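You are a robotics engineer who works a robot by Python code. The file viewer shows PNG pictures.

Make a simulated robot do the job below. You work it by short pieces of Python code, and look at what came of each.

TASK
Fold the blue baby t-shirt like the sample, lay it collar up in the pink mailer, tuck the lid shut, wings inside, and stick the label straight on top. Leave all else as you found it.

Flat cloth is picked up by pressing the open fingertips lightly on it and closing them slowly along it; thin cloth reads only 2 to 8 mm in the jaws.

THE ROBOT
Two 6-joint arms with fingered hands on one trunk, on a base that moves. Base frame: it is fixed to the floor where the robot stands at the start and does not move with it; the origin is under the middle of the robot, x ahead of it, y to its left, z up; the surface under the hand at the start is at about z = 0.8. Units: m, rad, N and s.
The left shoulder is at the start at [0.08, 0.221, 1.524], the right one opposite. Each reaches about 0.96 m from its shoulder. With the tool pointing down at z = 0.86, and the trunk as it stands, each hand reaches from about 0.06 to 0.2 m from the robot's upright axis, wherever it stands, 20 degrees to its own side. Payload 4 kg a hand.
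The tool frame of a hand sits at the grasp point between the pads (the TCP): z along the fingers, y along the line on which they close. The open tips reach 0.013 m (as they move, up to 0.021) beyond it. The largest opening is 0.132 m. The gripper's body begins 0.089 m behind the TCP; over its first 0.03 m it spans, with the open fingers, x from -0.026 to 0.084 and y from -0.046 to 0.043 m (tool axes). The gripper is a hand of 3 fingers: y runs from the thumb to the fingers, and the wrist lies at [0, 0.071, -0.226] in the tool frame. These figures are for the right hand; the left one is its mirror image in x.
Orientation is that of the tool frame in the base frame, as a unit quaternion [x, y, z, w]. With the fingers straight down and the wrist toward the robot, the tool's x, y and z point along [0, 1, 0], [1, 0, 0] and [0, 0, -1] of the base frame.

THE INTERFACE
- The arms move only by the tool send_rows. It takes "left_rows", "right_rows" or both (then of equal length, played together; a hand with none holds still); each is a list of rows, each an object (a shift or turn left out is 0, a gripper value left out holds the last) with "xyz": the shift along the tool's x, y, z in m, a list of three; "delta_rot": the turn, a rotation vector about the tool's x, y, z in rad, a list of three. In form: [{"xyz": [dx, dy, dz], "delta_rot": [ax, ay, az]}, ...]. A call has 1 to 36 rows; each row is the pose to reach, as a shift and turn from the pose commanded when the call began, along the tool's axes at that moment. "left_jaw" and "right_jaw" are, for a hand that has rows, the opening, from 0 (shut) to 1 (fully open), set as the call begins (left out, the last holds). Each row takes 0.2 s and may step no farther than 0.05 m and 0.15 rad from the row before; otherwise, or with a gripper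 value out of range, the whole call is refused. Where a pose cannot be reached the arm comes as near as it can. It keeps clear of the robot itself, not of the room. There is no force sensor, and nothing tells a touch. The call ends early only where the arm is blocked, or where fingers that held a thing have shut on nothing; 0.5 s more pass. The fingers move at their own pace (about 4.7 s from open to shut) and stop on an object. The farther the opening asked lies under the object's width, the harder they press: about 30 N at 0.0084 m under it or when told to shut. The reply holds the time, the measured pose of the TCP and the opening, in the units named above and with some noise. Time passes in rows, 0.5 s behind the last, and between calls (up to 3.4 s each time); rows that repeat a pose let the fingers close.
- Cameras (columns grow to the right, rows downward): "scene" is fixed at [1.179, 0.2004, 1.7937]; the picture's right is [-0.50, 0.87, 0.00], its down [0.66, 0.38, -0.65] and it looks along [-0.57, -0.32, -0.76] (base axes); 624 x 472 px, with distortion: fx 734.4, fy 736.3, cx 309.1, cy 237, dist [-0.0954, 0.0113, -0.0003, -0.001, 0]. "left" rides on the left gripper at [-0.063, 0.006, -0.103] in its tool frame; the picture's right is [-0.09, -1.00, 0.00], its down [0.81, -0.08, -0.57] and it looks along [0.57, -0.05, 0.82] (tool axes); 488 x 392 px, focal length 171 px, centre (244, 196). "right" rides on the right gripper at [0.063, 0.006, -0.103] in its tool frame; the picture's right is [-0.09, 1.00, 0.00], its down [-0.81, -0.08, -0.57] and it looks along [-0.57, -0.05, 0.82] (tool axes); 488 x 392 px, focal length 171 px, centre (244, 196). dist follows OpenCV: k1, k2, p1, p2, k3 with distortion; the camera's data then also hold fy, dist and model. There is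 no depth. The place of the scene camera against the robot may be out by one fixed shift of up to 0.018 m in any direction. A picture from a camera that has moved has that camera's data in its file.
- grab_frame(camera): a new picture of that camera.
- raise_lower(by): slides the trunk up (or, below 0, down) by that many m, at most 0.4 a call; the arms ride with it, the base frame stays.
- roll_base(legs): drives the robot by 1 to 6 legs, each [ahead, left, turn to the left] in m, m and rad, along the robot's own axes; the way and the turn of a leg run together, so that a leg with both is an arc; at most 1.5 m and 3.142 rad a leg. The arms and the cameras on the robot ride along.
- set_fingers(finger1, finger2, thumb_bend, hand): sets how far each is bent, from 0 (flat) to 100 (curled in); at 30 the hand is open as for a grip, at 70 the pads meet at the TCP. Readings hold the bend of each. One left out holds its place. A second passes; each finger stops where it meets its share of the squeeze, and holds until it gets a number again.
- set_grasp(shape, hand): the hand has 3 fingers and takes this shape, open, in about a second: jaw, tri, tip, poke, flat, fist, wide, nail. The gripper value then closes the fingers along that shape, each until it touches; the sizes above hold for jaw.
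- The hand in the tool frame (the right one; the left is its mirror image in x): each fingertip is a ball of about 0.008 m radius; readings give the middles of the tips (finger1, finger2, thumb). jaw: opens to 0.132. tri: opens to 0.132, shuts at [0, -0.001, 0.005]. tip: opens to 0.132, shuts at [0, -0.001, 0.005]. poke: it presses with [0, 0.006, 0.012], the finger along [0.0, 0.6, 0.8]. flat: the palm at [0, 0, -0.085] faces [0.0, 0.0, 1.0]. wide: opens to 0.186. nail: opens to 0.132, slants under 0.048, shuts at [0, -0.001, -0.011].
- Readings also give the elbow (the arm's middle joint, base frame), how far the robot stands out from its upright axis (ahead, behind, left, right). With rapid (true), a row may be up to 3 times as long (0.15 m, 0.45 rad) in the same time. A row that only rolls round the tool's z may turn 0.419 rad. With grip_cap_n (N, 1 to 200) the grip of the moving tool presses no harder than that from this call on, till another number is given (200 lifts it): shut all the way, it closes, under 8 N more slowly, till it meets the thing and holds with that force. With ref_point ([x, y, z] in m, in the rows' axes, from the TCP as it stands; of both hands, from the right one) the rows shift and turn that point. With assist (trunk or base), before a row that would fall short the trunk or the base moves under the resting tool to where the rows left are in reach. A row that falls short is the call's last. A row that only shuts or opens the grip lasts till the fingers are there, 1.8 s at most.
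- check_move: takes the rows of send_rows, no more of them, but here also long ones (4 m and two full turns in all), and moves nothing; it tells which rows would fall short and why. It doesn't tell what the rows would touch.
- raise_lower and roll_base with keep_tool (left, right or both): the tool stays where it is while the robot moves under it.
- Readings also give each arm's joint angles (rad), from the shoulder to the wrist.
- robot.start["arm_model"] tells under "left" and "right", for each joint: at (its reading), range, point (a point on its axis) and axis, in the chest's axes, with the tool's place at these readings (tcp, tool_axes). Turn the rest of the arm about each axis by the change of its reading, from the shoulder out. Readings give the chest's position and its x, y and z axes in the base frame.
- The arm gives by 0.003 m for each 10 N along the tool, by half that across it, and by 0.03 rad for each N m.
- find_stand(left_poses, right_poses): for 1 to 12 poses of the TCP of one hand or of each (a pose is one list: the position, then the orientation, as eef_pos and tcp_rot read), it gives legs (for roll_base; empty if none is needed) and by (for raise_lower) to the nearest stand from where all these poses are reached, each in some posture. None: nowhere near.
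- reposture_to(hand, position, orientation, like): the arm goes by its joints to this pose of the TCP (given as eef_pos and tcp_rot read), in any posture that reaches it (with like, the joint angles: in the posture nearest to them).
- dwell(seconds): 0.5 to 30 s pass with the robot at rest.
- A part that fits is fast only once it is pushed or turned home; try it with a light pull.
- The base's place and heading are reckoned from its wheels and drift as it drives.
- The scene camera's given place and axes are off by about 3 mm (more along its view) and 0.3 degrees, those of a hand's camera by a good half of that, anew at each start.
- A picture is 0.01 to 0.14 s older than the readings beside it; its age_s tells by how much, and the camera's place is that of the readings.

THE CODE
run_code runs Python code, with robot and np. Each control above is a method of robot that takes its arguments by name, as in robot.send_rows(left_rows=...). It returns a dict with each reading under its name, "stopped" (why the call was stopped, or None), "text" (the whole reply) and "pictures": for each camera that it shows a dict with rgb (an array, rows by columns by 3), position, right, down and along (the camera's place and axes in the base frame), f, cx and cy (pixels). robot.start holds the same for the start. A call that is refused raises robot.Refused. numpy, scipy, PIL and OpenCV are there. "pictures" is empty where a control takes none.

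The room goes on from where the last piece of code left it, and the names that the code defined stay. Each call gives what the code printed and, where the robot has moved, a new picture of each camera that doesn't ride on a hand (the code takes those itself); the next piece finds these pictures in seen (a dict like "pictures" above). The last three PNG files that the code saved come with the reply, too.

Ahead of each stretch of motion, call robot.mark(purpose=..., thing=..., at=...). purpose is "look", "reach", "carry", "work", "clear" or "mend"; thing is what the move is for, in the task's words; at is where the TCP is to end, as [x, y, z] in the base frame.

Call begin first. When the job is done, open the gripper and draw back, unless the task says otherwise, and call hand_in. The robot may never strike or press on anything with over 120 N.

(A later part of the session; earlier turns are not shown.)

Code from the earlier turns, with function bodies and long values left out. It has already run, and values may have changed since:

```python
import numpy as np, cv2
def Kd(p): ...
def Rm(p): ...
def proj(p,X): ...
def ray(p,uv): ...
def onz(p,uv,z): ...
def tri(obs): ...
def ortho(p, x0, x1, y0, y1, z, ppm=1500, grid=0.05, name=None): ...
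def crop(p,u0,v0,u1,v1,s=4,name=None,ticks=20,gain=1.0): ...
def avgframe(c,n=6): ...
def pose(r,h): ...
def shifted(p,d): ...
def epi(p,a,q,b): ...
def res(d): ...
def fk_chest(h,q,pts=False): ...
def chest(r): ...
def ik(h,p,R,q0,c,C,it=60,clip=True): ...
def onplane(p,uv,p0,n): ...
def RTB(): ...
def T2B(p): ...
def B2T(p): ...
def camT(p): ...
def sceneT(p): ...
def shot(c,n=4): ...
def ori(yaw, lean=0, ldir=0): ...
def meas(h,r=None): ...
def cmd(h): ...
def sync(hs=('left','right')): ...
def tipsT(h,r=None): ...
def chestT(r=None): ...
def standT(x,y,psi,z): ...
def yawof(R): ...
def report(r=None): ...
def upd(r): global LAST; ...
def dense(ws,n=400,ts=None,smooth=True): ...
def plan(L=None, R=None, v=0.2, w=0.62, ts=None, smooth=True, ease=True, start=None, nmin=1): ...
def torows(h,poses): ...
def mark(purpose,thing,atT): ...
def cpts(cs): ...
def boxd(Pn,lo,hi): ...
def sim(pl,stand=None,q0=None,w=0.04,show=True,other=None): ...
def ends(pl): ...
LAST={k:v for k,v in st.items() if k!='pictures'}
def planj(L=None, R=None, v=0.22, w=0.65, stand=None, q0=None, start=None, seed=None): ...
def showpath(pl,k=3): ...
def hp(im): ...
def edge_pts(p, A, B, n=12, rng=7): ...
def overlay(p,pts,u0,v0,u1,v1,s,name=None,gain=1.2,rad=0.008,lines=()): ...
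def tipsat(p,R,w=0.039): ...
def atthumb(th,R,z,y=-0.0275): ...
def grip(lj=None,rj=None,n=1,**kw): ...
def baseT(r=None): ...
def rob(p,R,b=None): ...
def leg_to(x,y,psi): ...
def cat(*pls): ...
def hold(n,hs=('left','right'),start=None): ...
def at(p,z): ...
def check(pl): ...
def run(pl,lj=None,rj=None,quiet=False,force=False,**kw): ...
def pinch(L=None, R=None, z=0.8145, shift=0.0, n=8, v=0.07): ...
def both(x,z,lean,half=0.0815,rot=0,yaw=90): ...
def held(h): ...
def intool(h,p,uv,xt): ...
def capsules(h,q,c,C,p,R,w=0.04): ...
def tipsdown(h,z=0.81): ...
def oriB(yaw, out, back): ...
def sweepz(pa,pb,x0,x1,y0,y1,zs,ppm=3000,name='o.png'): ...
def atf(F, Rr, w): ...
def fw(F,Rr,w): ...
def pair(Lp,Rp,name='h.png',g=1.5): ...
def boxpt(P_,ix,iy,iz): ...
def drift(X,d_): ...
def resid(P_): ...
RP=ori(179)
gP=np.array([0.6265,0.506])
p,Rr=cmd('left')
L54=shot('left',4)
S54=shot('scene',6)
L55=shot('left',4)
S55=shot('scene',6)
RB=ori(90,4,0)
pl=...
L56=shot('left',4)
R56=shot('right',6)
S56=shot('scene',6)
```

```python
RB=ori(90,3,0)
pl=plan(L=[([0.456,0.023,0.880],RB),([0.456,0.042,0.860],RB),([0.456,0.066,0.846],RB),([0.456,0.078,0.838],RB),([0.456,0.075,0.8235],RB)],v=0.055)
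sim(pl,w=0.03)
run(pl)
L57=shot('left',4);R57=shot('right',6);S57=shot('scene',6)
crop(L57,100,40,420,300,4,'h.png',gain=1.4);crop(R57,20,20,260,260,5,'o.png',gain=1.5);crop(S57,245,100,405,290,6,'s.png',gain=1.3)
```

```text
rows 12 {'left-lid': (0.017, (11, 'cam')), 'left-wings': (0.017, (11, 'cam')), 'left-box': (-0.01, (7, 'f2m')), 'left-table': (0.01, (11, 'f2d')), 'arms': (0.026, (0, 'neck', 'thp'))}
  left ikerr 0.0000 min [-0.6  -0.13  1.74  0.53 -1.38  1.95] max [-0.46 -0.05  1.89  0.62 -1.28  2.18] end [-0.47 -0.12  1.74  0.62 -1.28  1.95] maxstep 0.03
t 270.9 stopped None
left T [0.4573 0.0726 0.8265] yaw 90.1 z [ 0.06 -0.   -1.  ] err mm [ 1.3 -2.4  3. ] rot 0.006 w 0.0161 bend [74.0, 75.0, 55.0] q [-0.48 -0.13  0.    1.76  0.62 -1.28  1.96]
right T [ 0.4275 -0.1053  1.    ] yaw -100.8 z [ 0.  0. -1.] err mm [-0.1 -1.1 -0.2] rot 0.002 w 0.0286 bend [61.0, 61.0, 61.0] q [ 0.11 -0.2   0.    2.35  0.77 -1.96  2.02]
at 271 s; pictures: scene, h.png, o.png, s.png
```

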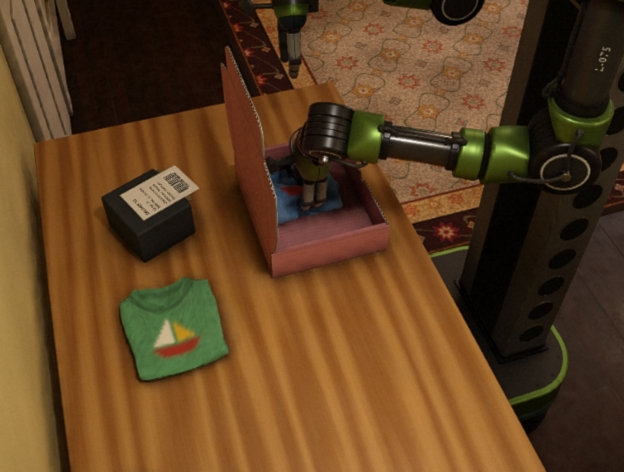

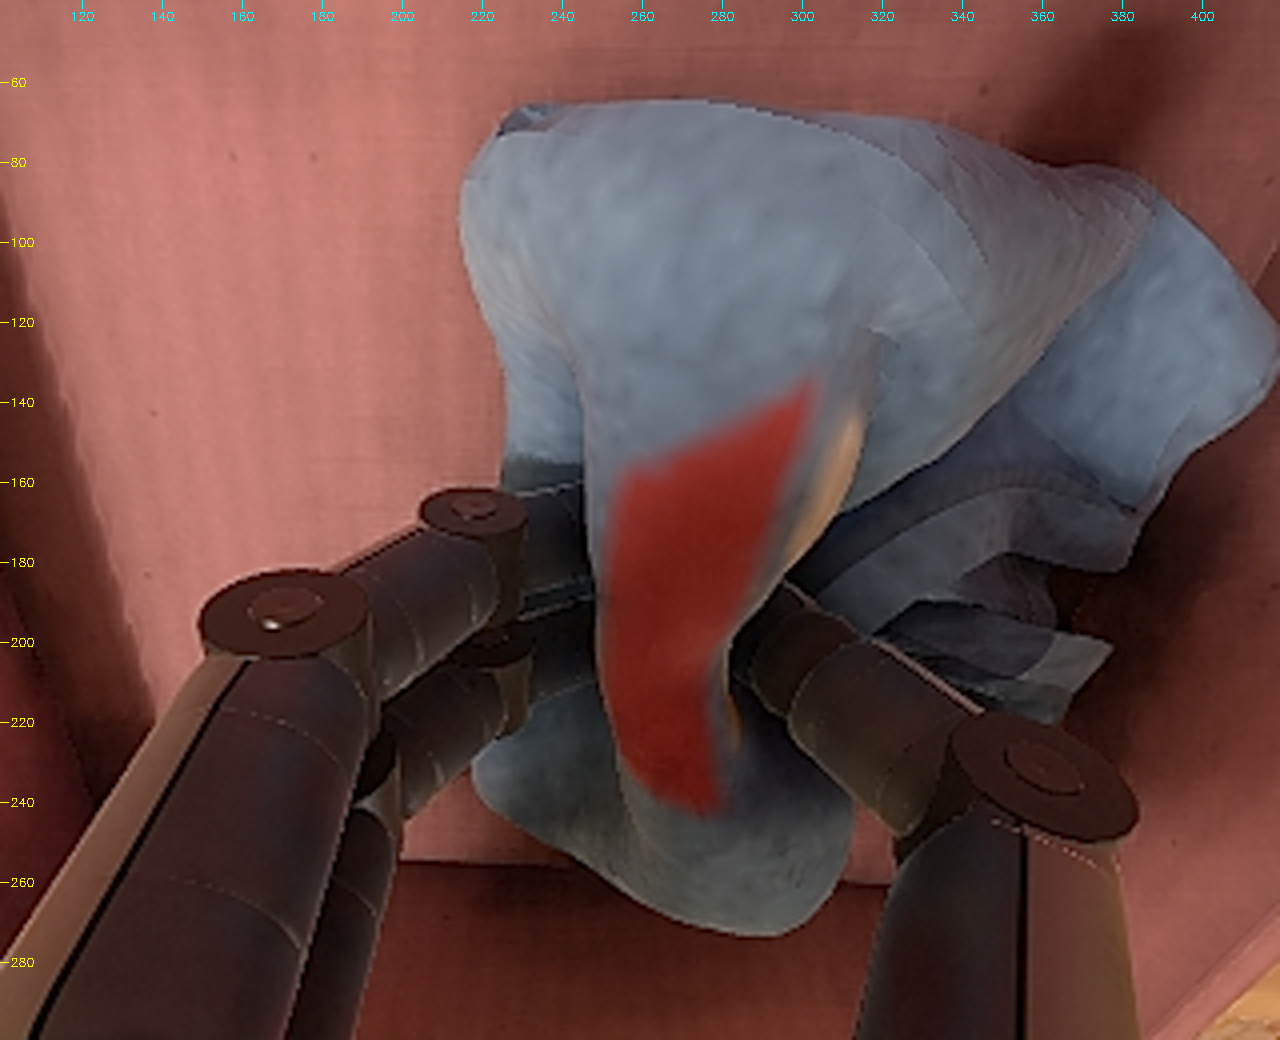

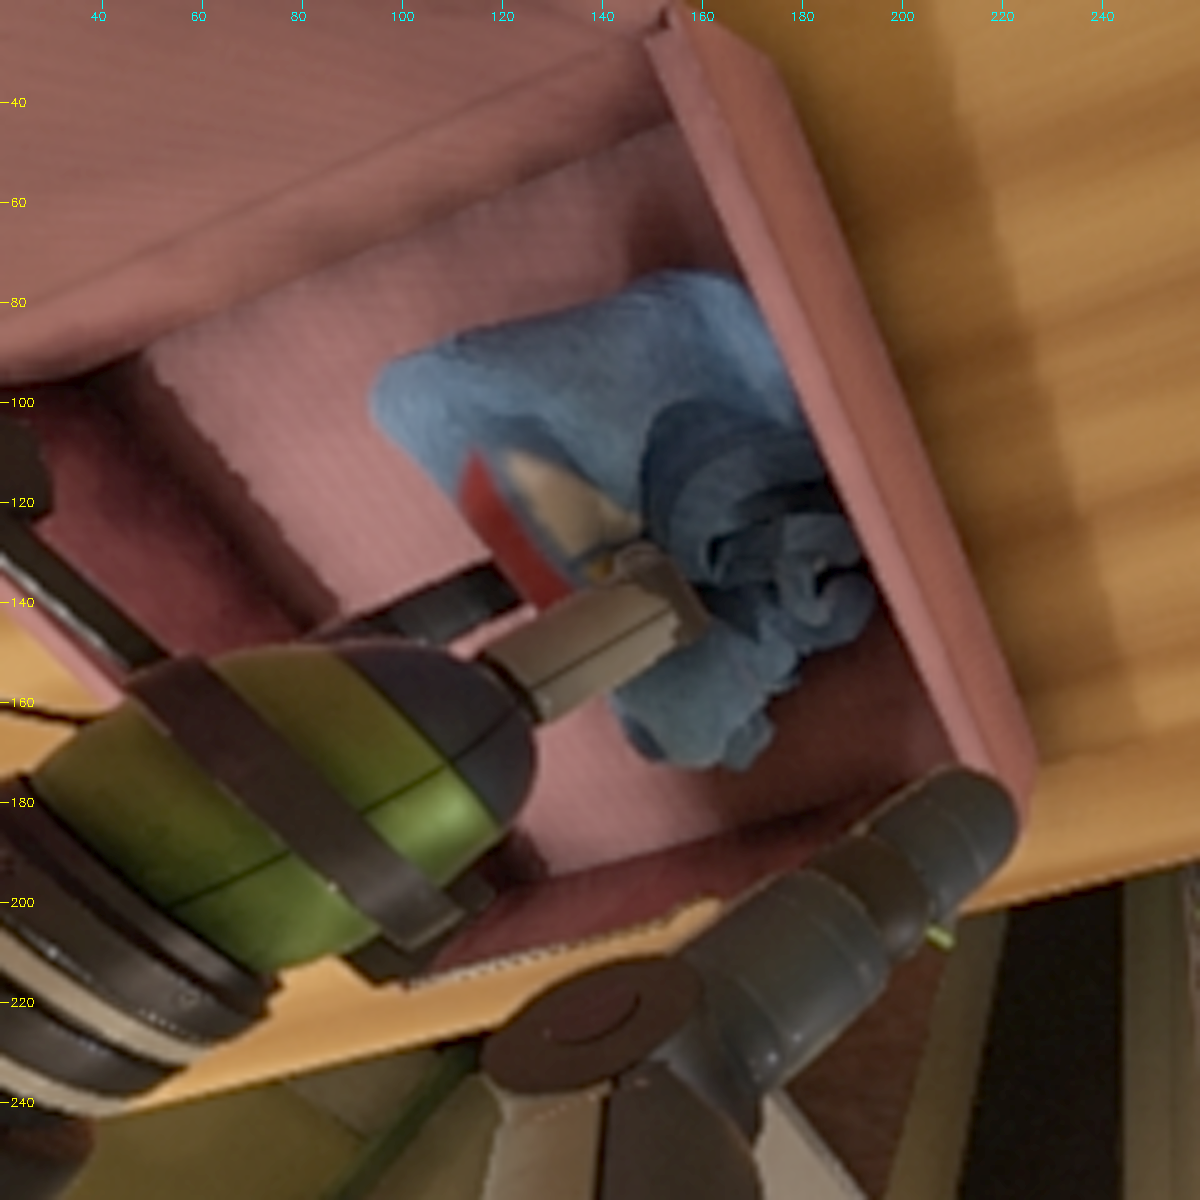

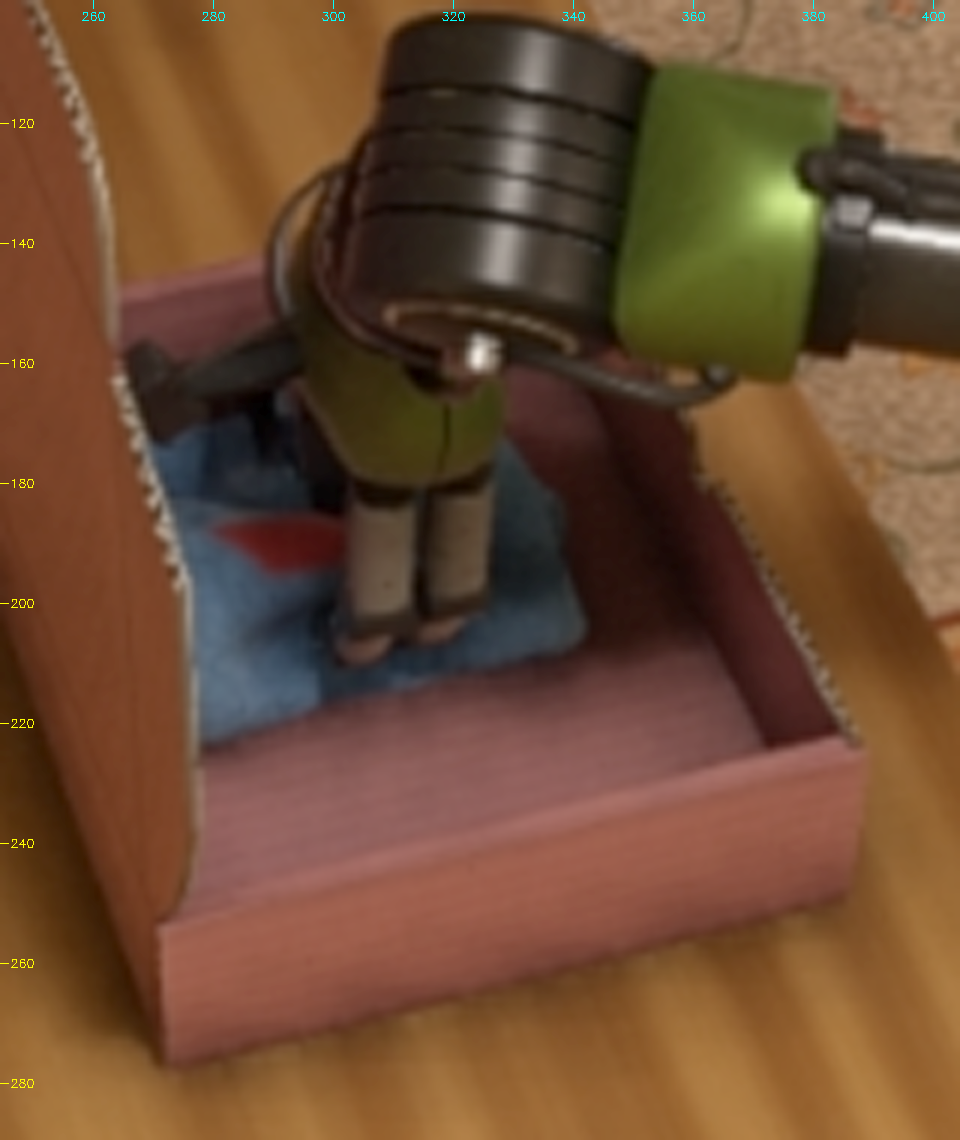

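```python
mark('work','spread the blue baby t-shirt flat in the pink mailer',[0.456,0.103,0.823])
RB=ori(90,2,0)
pl=plan(L=[([0.456,0.103,0.8228],RB)],v=0.05,nmin=14,ease=False)
run(pl,lj=0.082/0.132)
print(tipsT('left').round(4))
L58=shot('left',4);R58=shot('right',6);S58=shot('scene',6)
crop(L58,100,40,420,300,4,'h.png',gain=1.4);crop(R58,20,20,260,260,5,'o.png',gain=1.5);crop(S58,245,100,405,290,6,'s.png',gain=1.3)
```

```text
t 274.3 stopped None
left T [0.4574 0.0995 0.8254] yaw 90.0 z [ 0.04 -0.01 -1.  ] err mm [ 1.4 -3.5  2.6] rot 0.010 w 0.0389 bend [60.0, 60.0, 57.0] q [-0.39 -0.15  0.    1.78  0.65 -1.34  1.89]
right T [ 0.4273 -0.1056  1.    ] yaw -100.8 z [-0.  0. -1.] err mm [-0.2 -1.4 -0.2] rot 0.003 w 0.0286 bend [61.0, 61.0, 61.0] q [ 0.11 -0.2   0.    2.35  0.77 -1.96  2.02]
[[0.4689 0.1251 0.8203]
 [0.4452 0.1237 0.8189]
 [0.4577 0.0697 0.8214]]
at 274 s; pictures: scene, h.png, o.png, s.png
```

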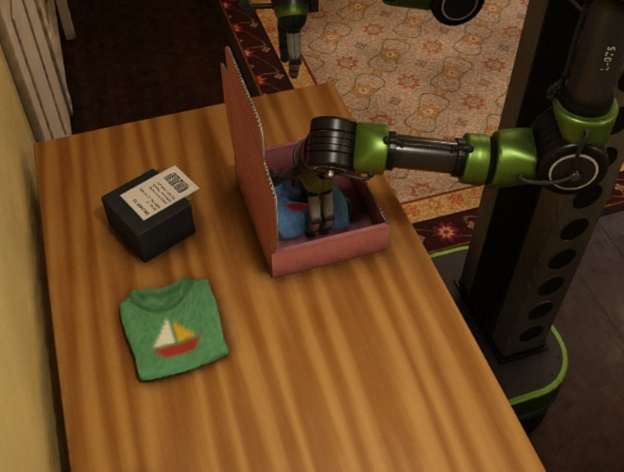

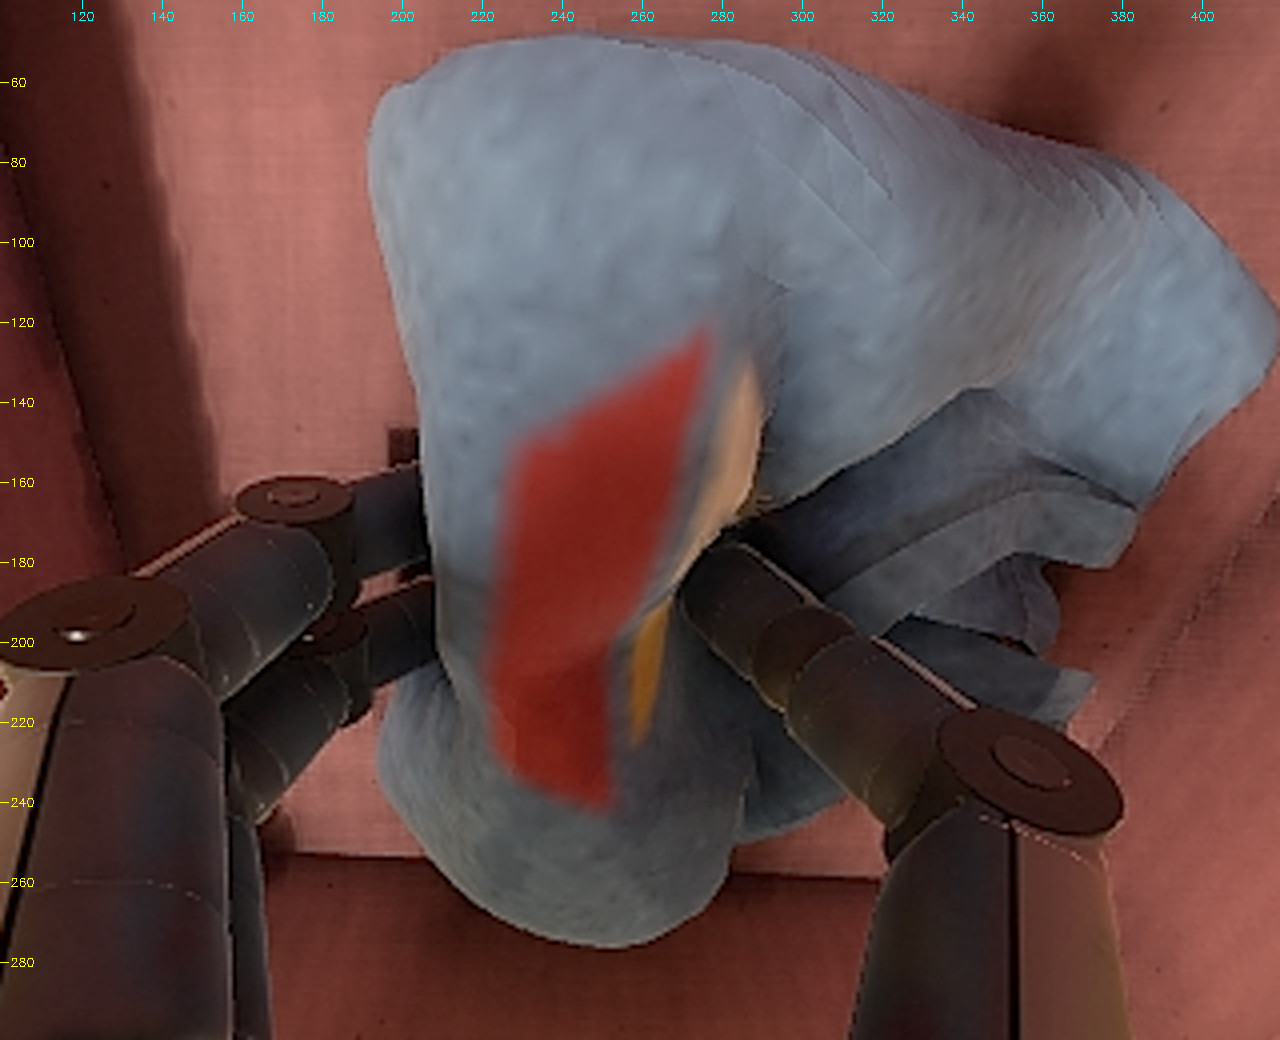

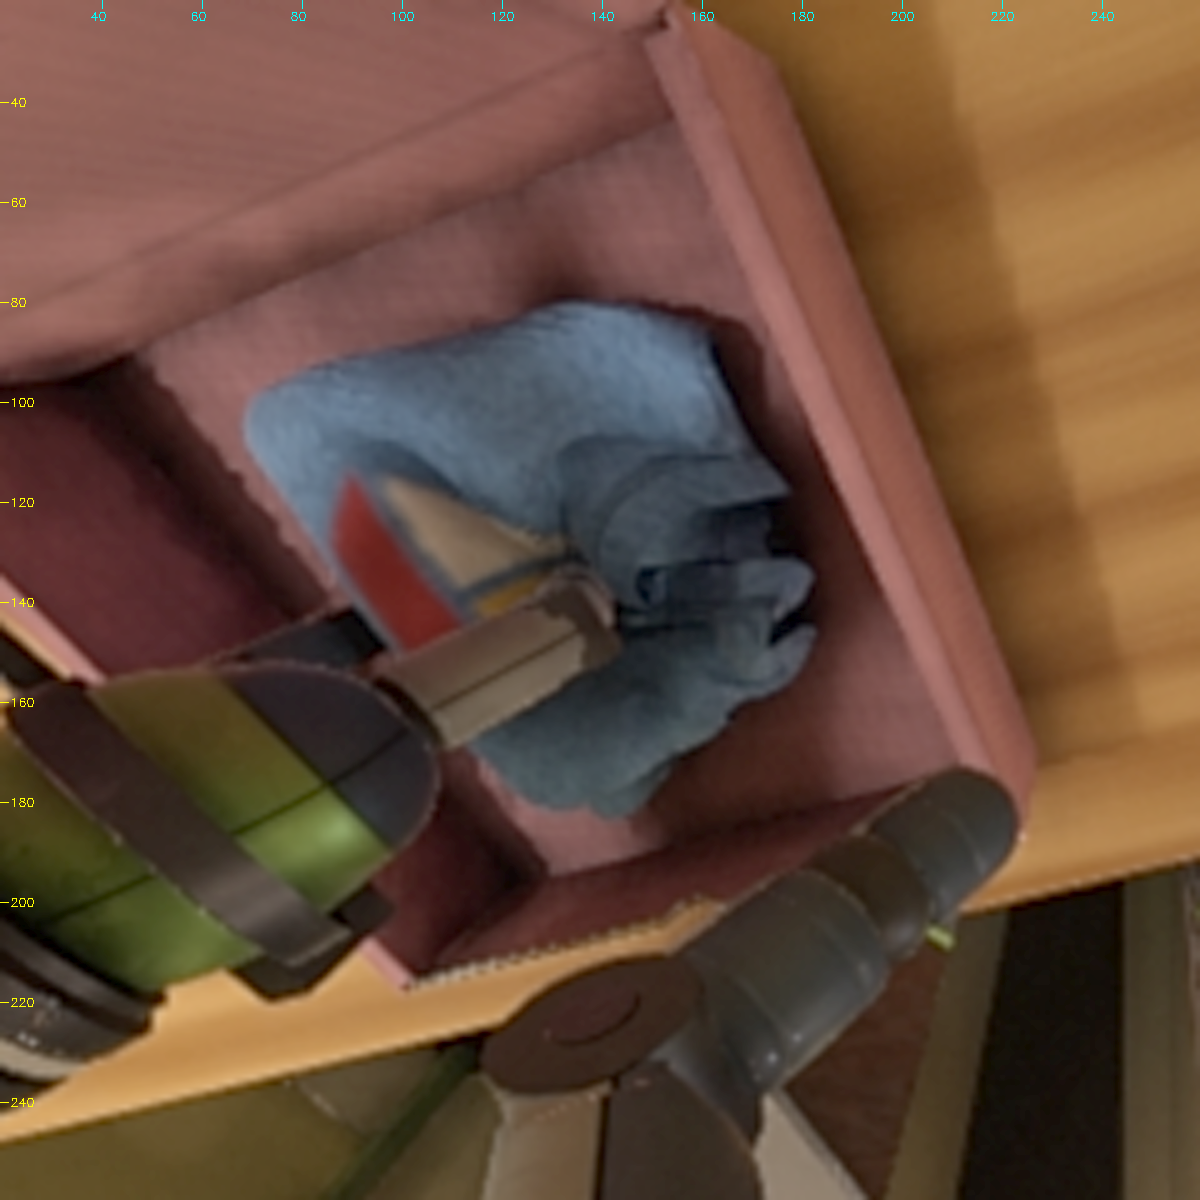

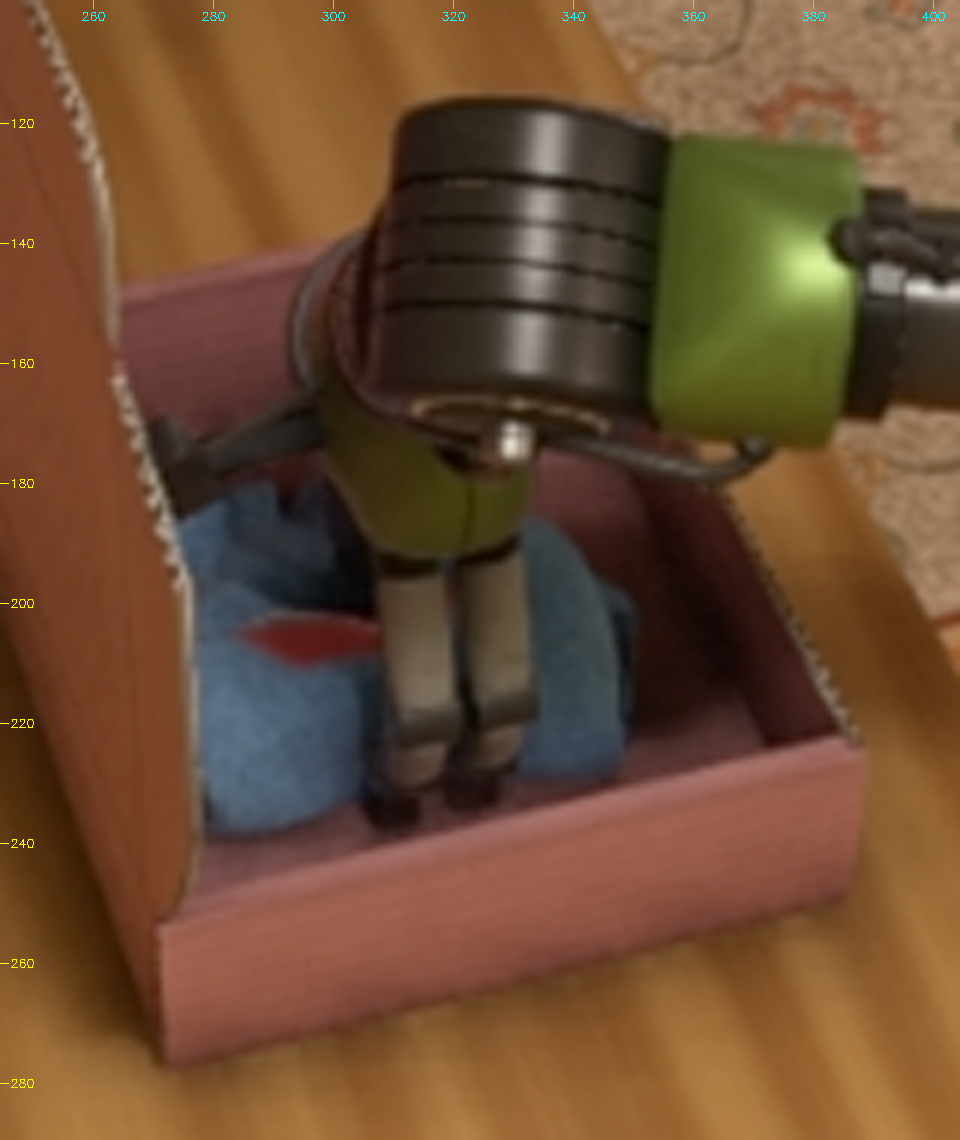

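```python
r=robot.grab_frame(camera='left');print({k:r[k] for k in r if k.startswith('left') or k=='t'})
L59=shot('left',4);R59=shot('right',6);S59=shot('scene',6)
crop(L59,100,40,420,300,4,'h.png',gain=1.4);crop(R59,20,20,260,260,5,'o.png',gain=1.5);crop(S59,245,100,405,290,6,'s.png',gain=1.3)
```

```text
{}
at 274 s; pictures: h.png, o.png, s.png
```

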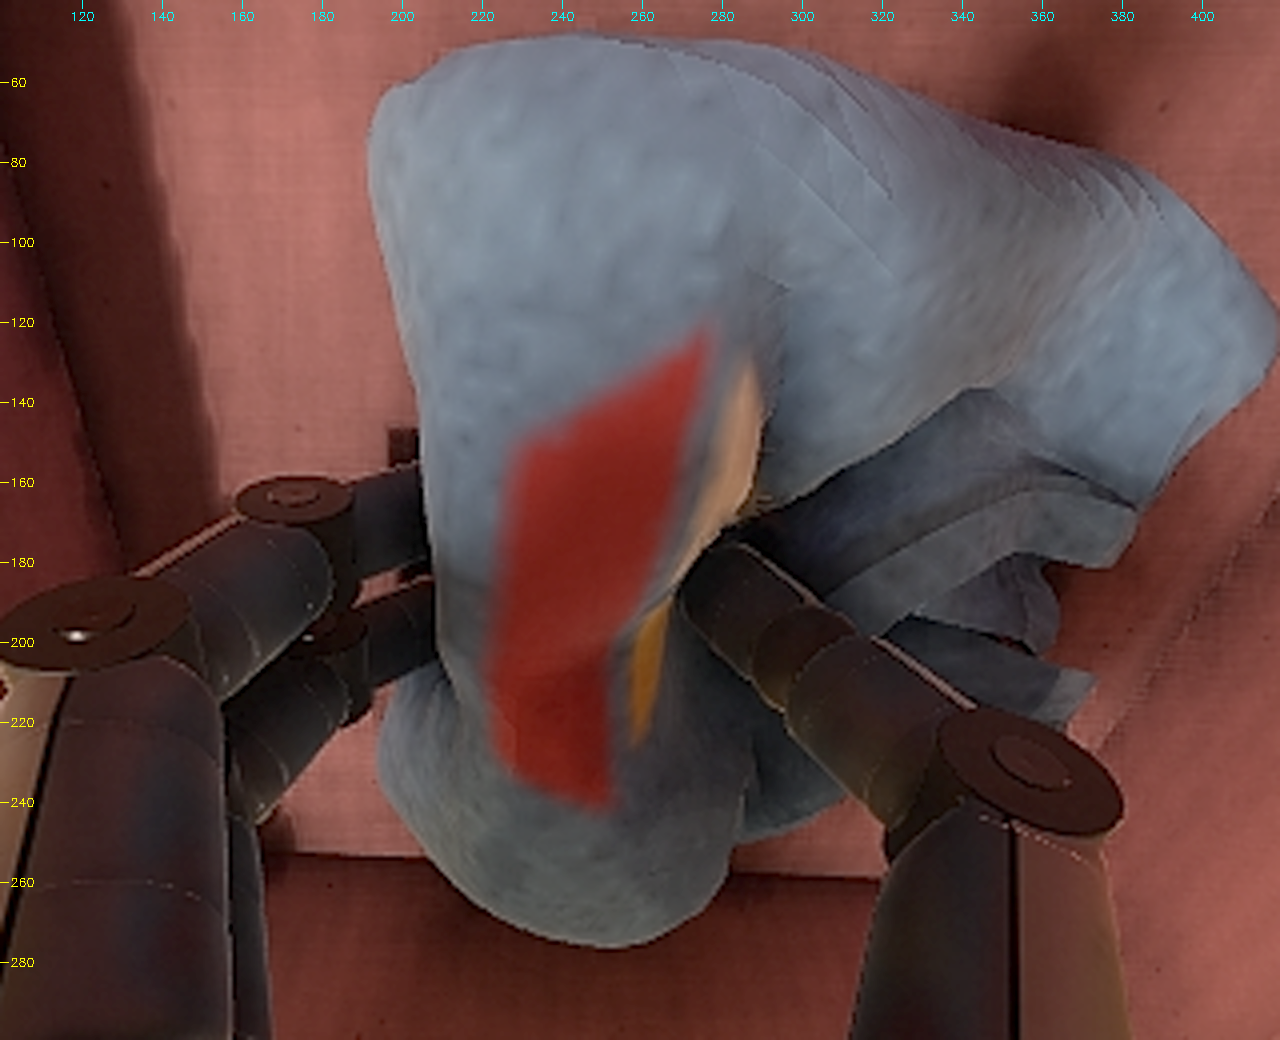

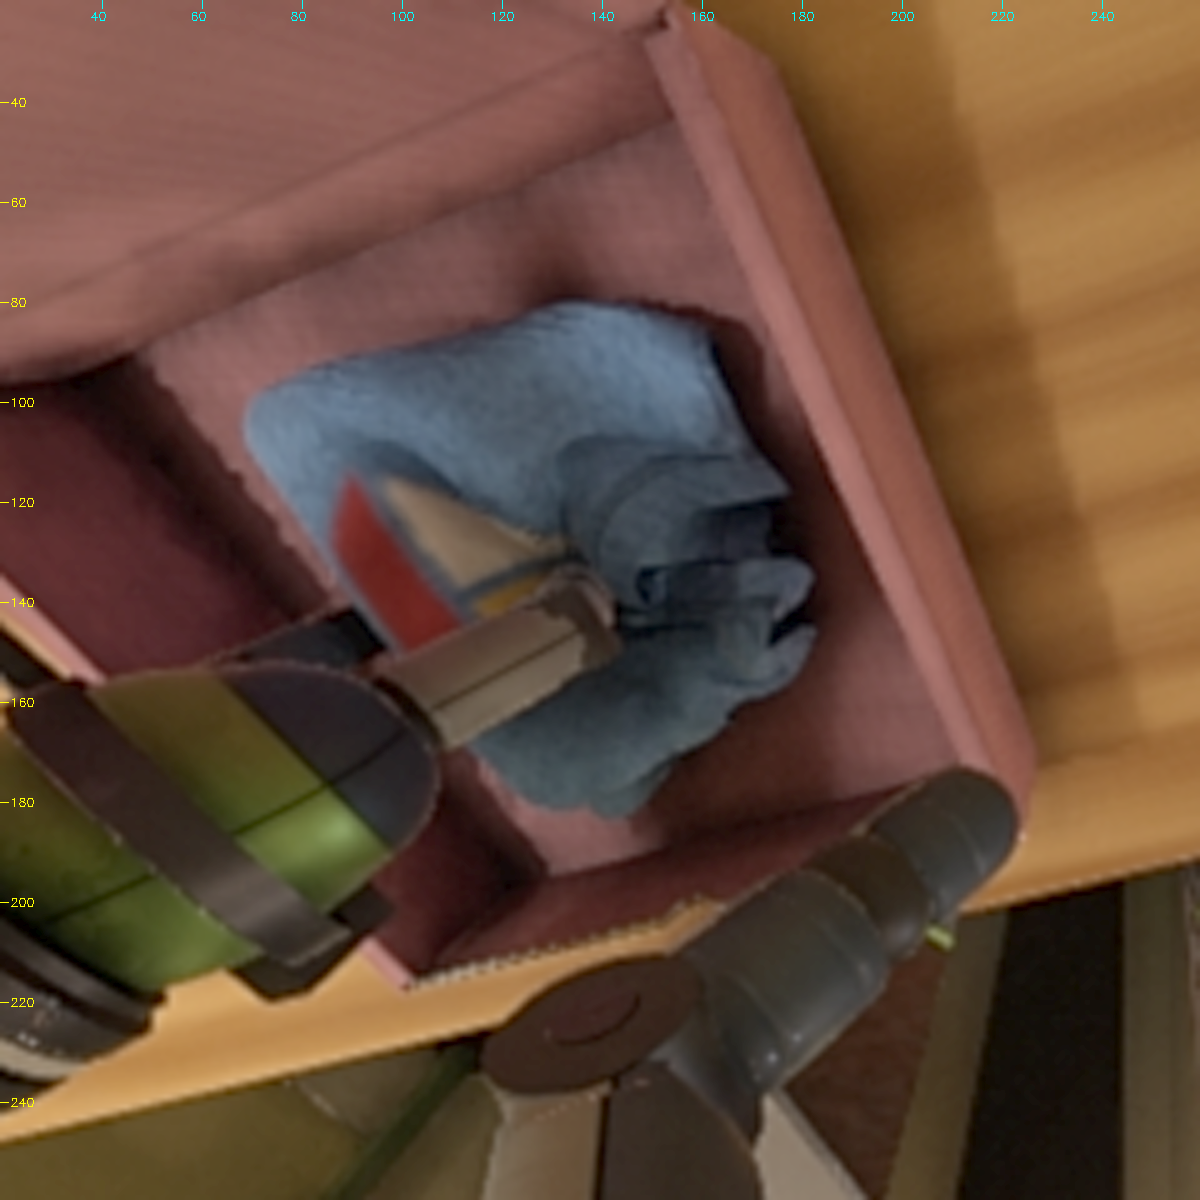

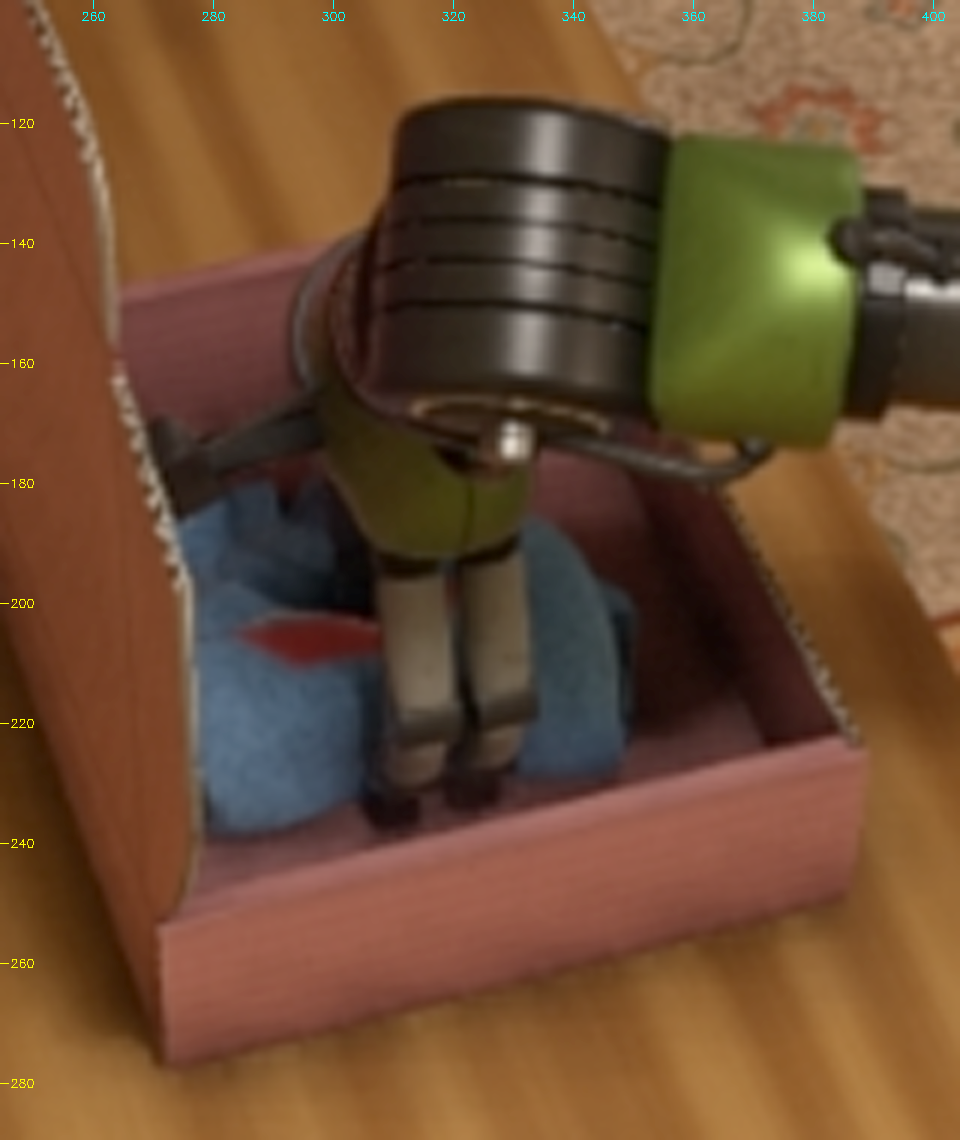

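```python
mark('mend','fold end of the blue baby t-shirt',[0.457,0.063,0.823])
r=upd(robot.set_fingers(finger1=41,finger2=41,hand='left'));print(LAST['left_fingertips'],LAST['left_bend'],tipsT('left').round(4))
th=tipsT('left')[2]
dy=0.036-th[1]
p,Rr=cmd('left')
pl=plan(L=[(p+[0,dy-0.003,0.0005],Rr)],v=0.04)
run(pl)
print(tipsT('left').round(4))
L60=shot('left',4);R60=shot('right',6);S60=shot('scene',6)
crop(L60,100,40,440,300,4,'h.png',gain=1.4);crop(R60,20,20,260,260,5,'o.png',gain=1.5);crop(S60,245,100,405,290,6,'s.png',gain=1.3)
```

```text
[[-0.0113, 0.0557, 0.0048], [0.0124, 0.0556, 0.006], [-0.0001, -0.0298, 0.0043]] [41.0, 42.0, 57.0] [[0.469  0.1554 0.8204]
 [0.4454 0.1553 0.8183]
 [0.4578 0.0699 0.8213]]
t 276.8 stopped None
left T [0.457  0.065  0.8252] yaw 90.0 z [ 0.03 -0.01 -1.  ] err mm [ 1.  -1.1  1.9] rot 0.006 w 0.0668 bend [41.0, 41.0, 59.0] q [-0.49 -0.11  0.    1.74  0.62 -1.28  1.98]
right T [ 0.4275 -0.1052  1.    ] yaw -100.8 z [-0. -0. -1.] err mm [-0.  -1.  -0.2] rot 0.000 w 0.0286 bend [61.0, 61.0, 61.0] q [ 0.11 -0.2   0.    2.35  0.77 -1.96  2.02]
[[0.4685 0.1207 0.8205]
 [0.4453 0.1201 0.8202]
 [0.4571 0.0388 0.8226]]
at 277 s; pictures: scene, h.png, o.png, s.png
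```

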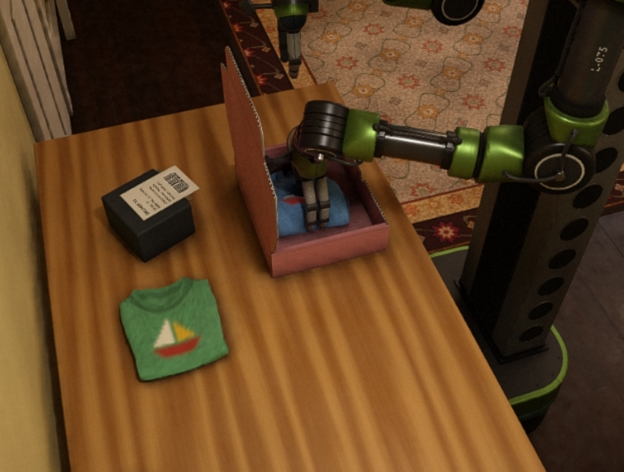

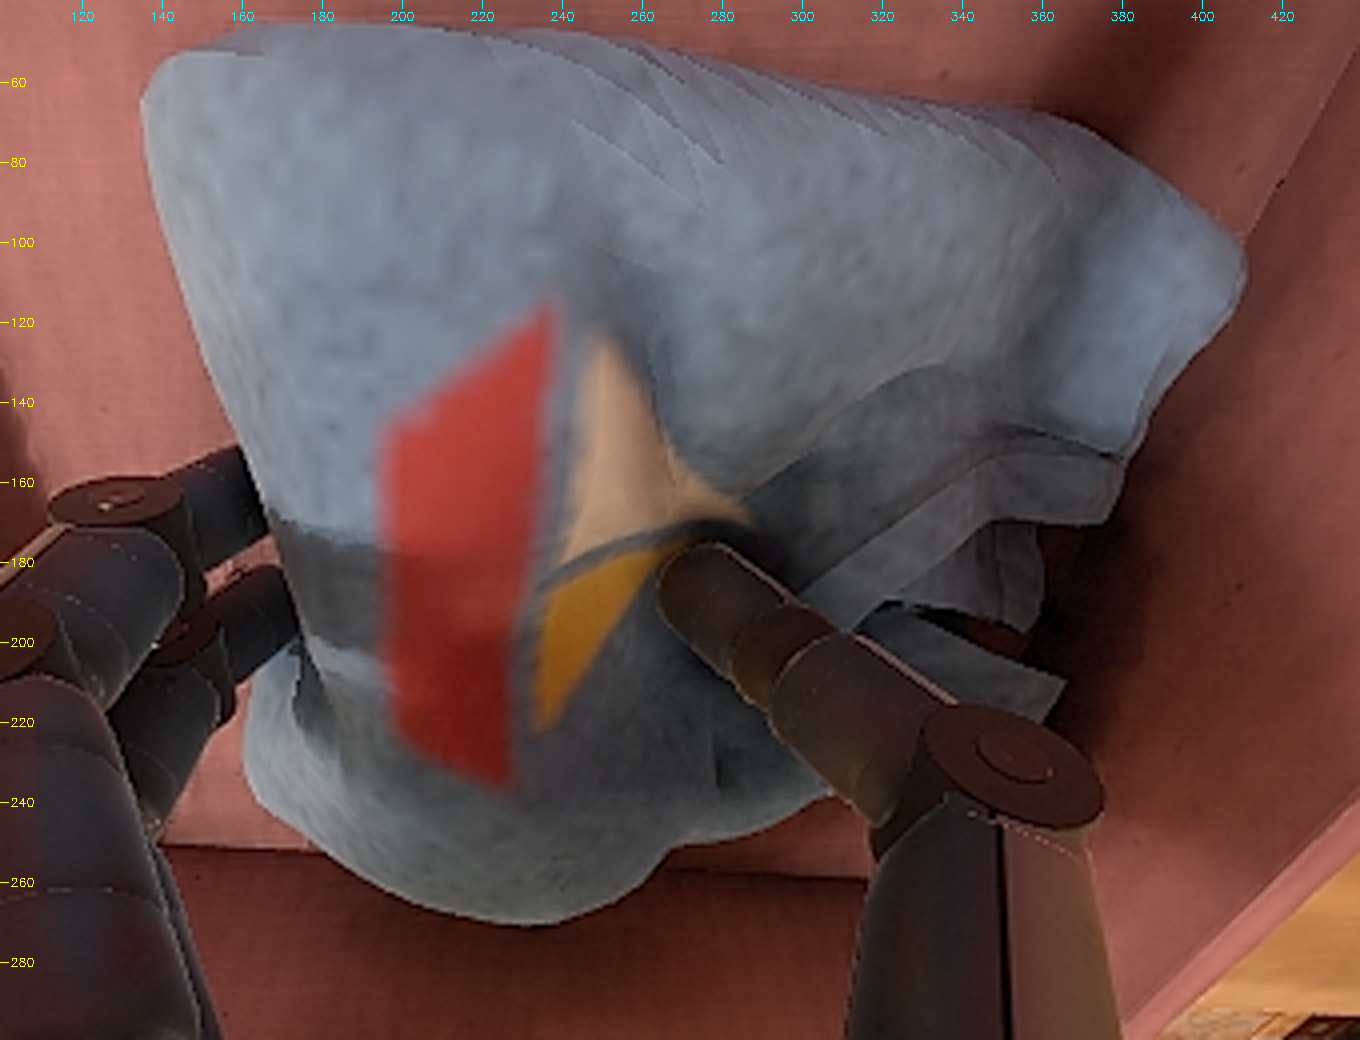

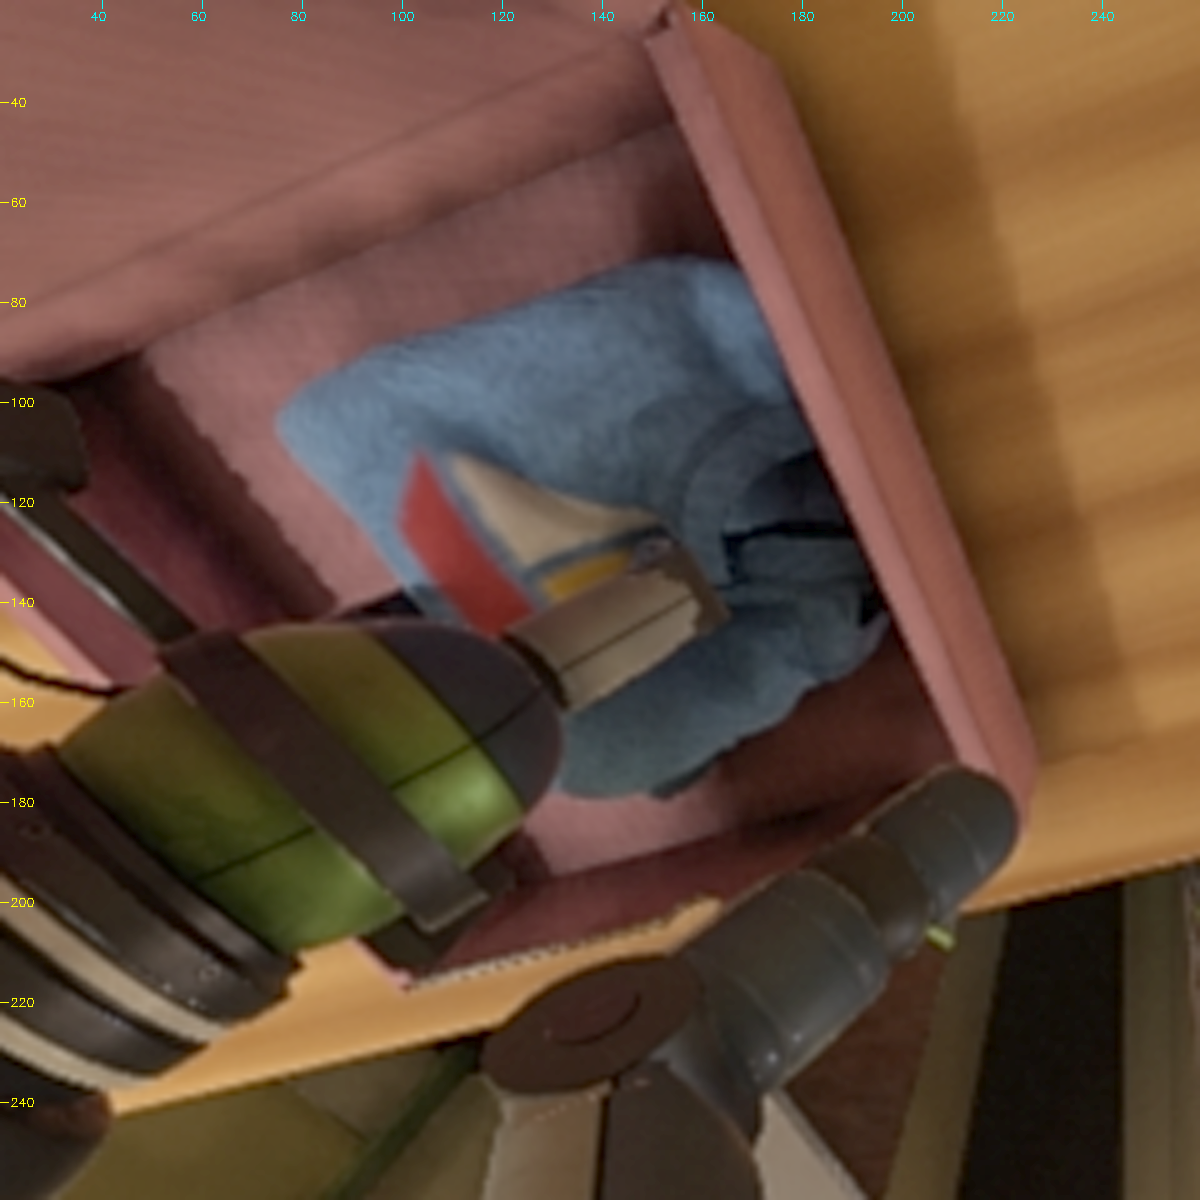

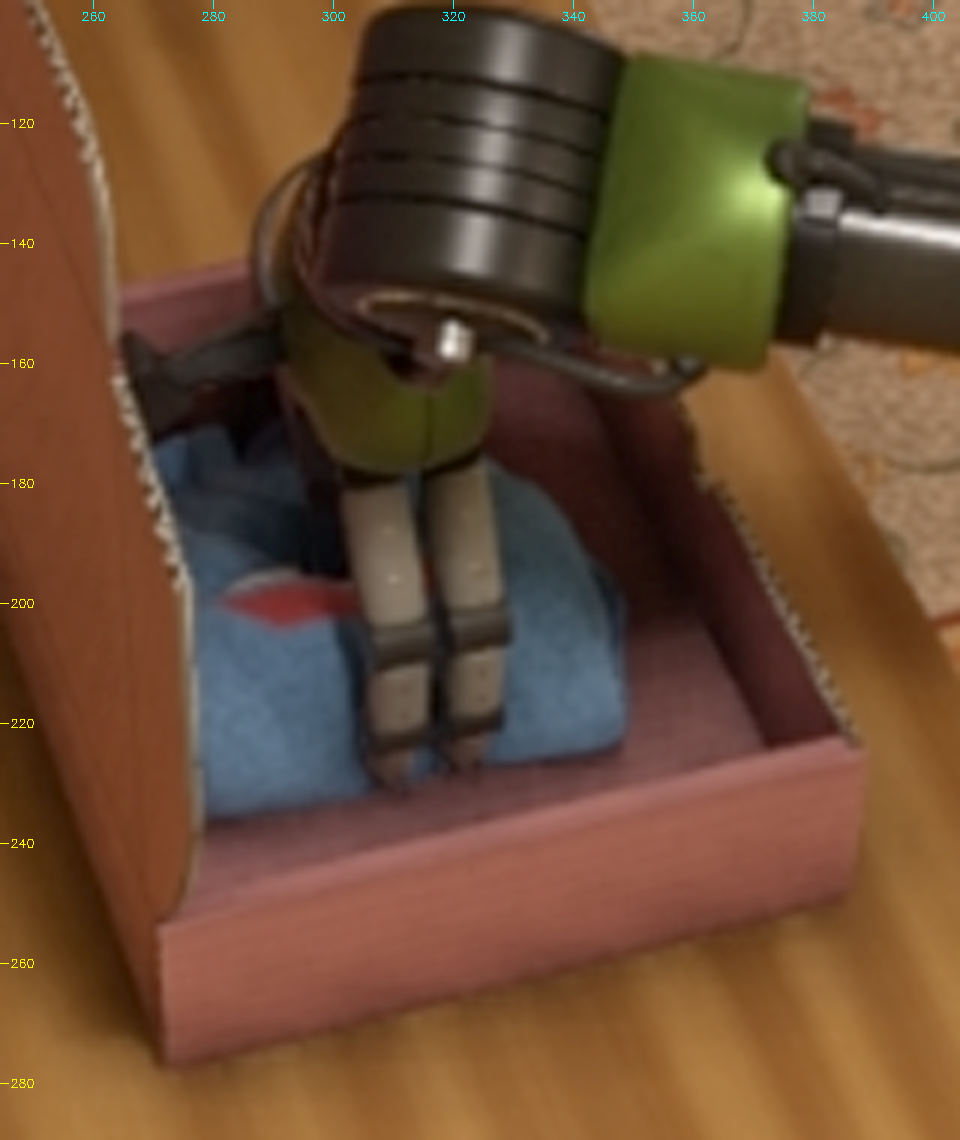

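```python
def ori2(yaw,lx,ly): return ori(yaw,float(np.hypot(lx,ly)),float(np.degrees(np.arctan2(ly,lx))))
Ft=np.array([0,0.0556,0.005])
def fat(F,Rr,Ft=Ft): return (np.array(F)-Rr.apply(Ft),Rr)
Rt=ori2(90,1,-18)
p1=plan(L=[fat([0.457,0.122,0.838],ori2(90,1,-6)),fat([0.457,0.109,0.846],ori2(90,1,-16)),fat([0.457,0.107,0.832],Rt),fat([0.457,0.112,0.8165],Rt),fat([0.457,0.145,0.8165],Rt)],v=0.06)
sim(p1,w=0.07);showpath(p1,2)
run(p1)
print(tipsT('left').round(4))
L61=shot('left',4);R61=shot('right',6);S61=shot('scene',6)
crop(L61,100,40,440,300,4,'h.png',gain=1.4);crop(R61,20,20,260,260,5,'o.png',gain=1.5);crop(S61,245,100,405,290,6,'s.png',gain=1.3)
```

```text
rows 11 {'left-lid': (0.012, (2, 'cam')), 'left-wings': (0.012, (2, 'cam')), 'left-box': (-0.01, (10, 'f2p')), 'left-table': (0.012, (7, 'f2d'))}
  left ikerr 0.0000 min [-0.47 -0.17  1.72  0.64 -1.38  1.67] max [-0.21 -0.1   1.81  1.   -1.29  1.97] end [-0.21 -0.17  1.74  1.   -1.38  1.67] maxstep 0.11
left [([0.456, 0.067, 0.829], 89, 2), ([0.457, 0.067, 0.851], 89, 6), ([0.457, 0.056, 0.865], 89, 16), ([0.457, 0.058, 0.843], 89, 18), ([0.457, 0.077, 0.838], 89, 18), ([0.457, 0.094, 0.838], 89, 18)]
t 279.6 stopped None
left T [0.4581 0.0911 0.8387] yaw 90.0 z [ 0.02 -0.31 -0.95] err mm [ 1.3 -2.6  0.3] rot 0.004 w 0.0695 bend [41.0, 41.0, 58.0] q [-0.22 -0.18  0.    1.75  1.   -1.37  1.68]
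right T [ 0.4277 -0.1053  1.    ] yaw -100.8 z [-0. -0. -1.] err mm [ 0.2 -1.1 -0.2] rot 0.000 w 0.0286 bend [61.0, 61.0, 61.0] q [ 0.11 -0.2   0.    2.35  0.77 -1.96  2.02]
[[0.4695 0.1427 0.8172]
 [0.4464 0.1415 0.8158]
 [0.4579 0.0635 0.8432]]
at 280 s; pictures: scene, h.png, o.png, s.png
```

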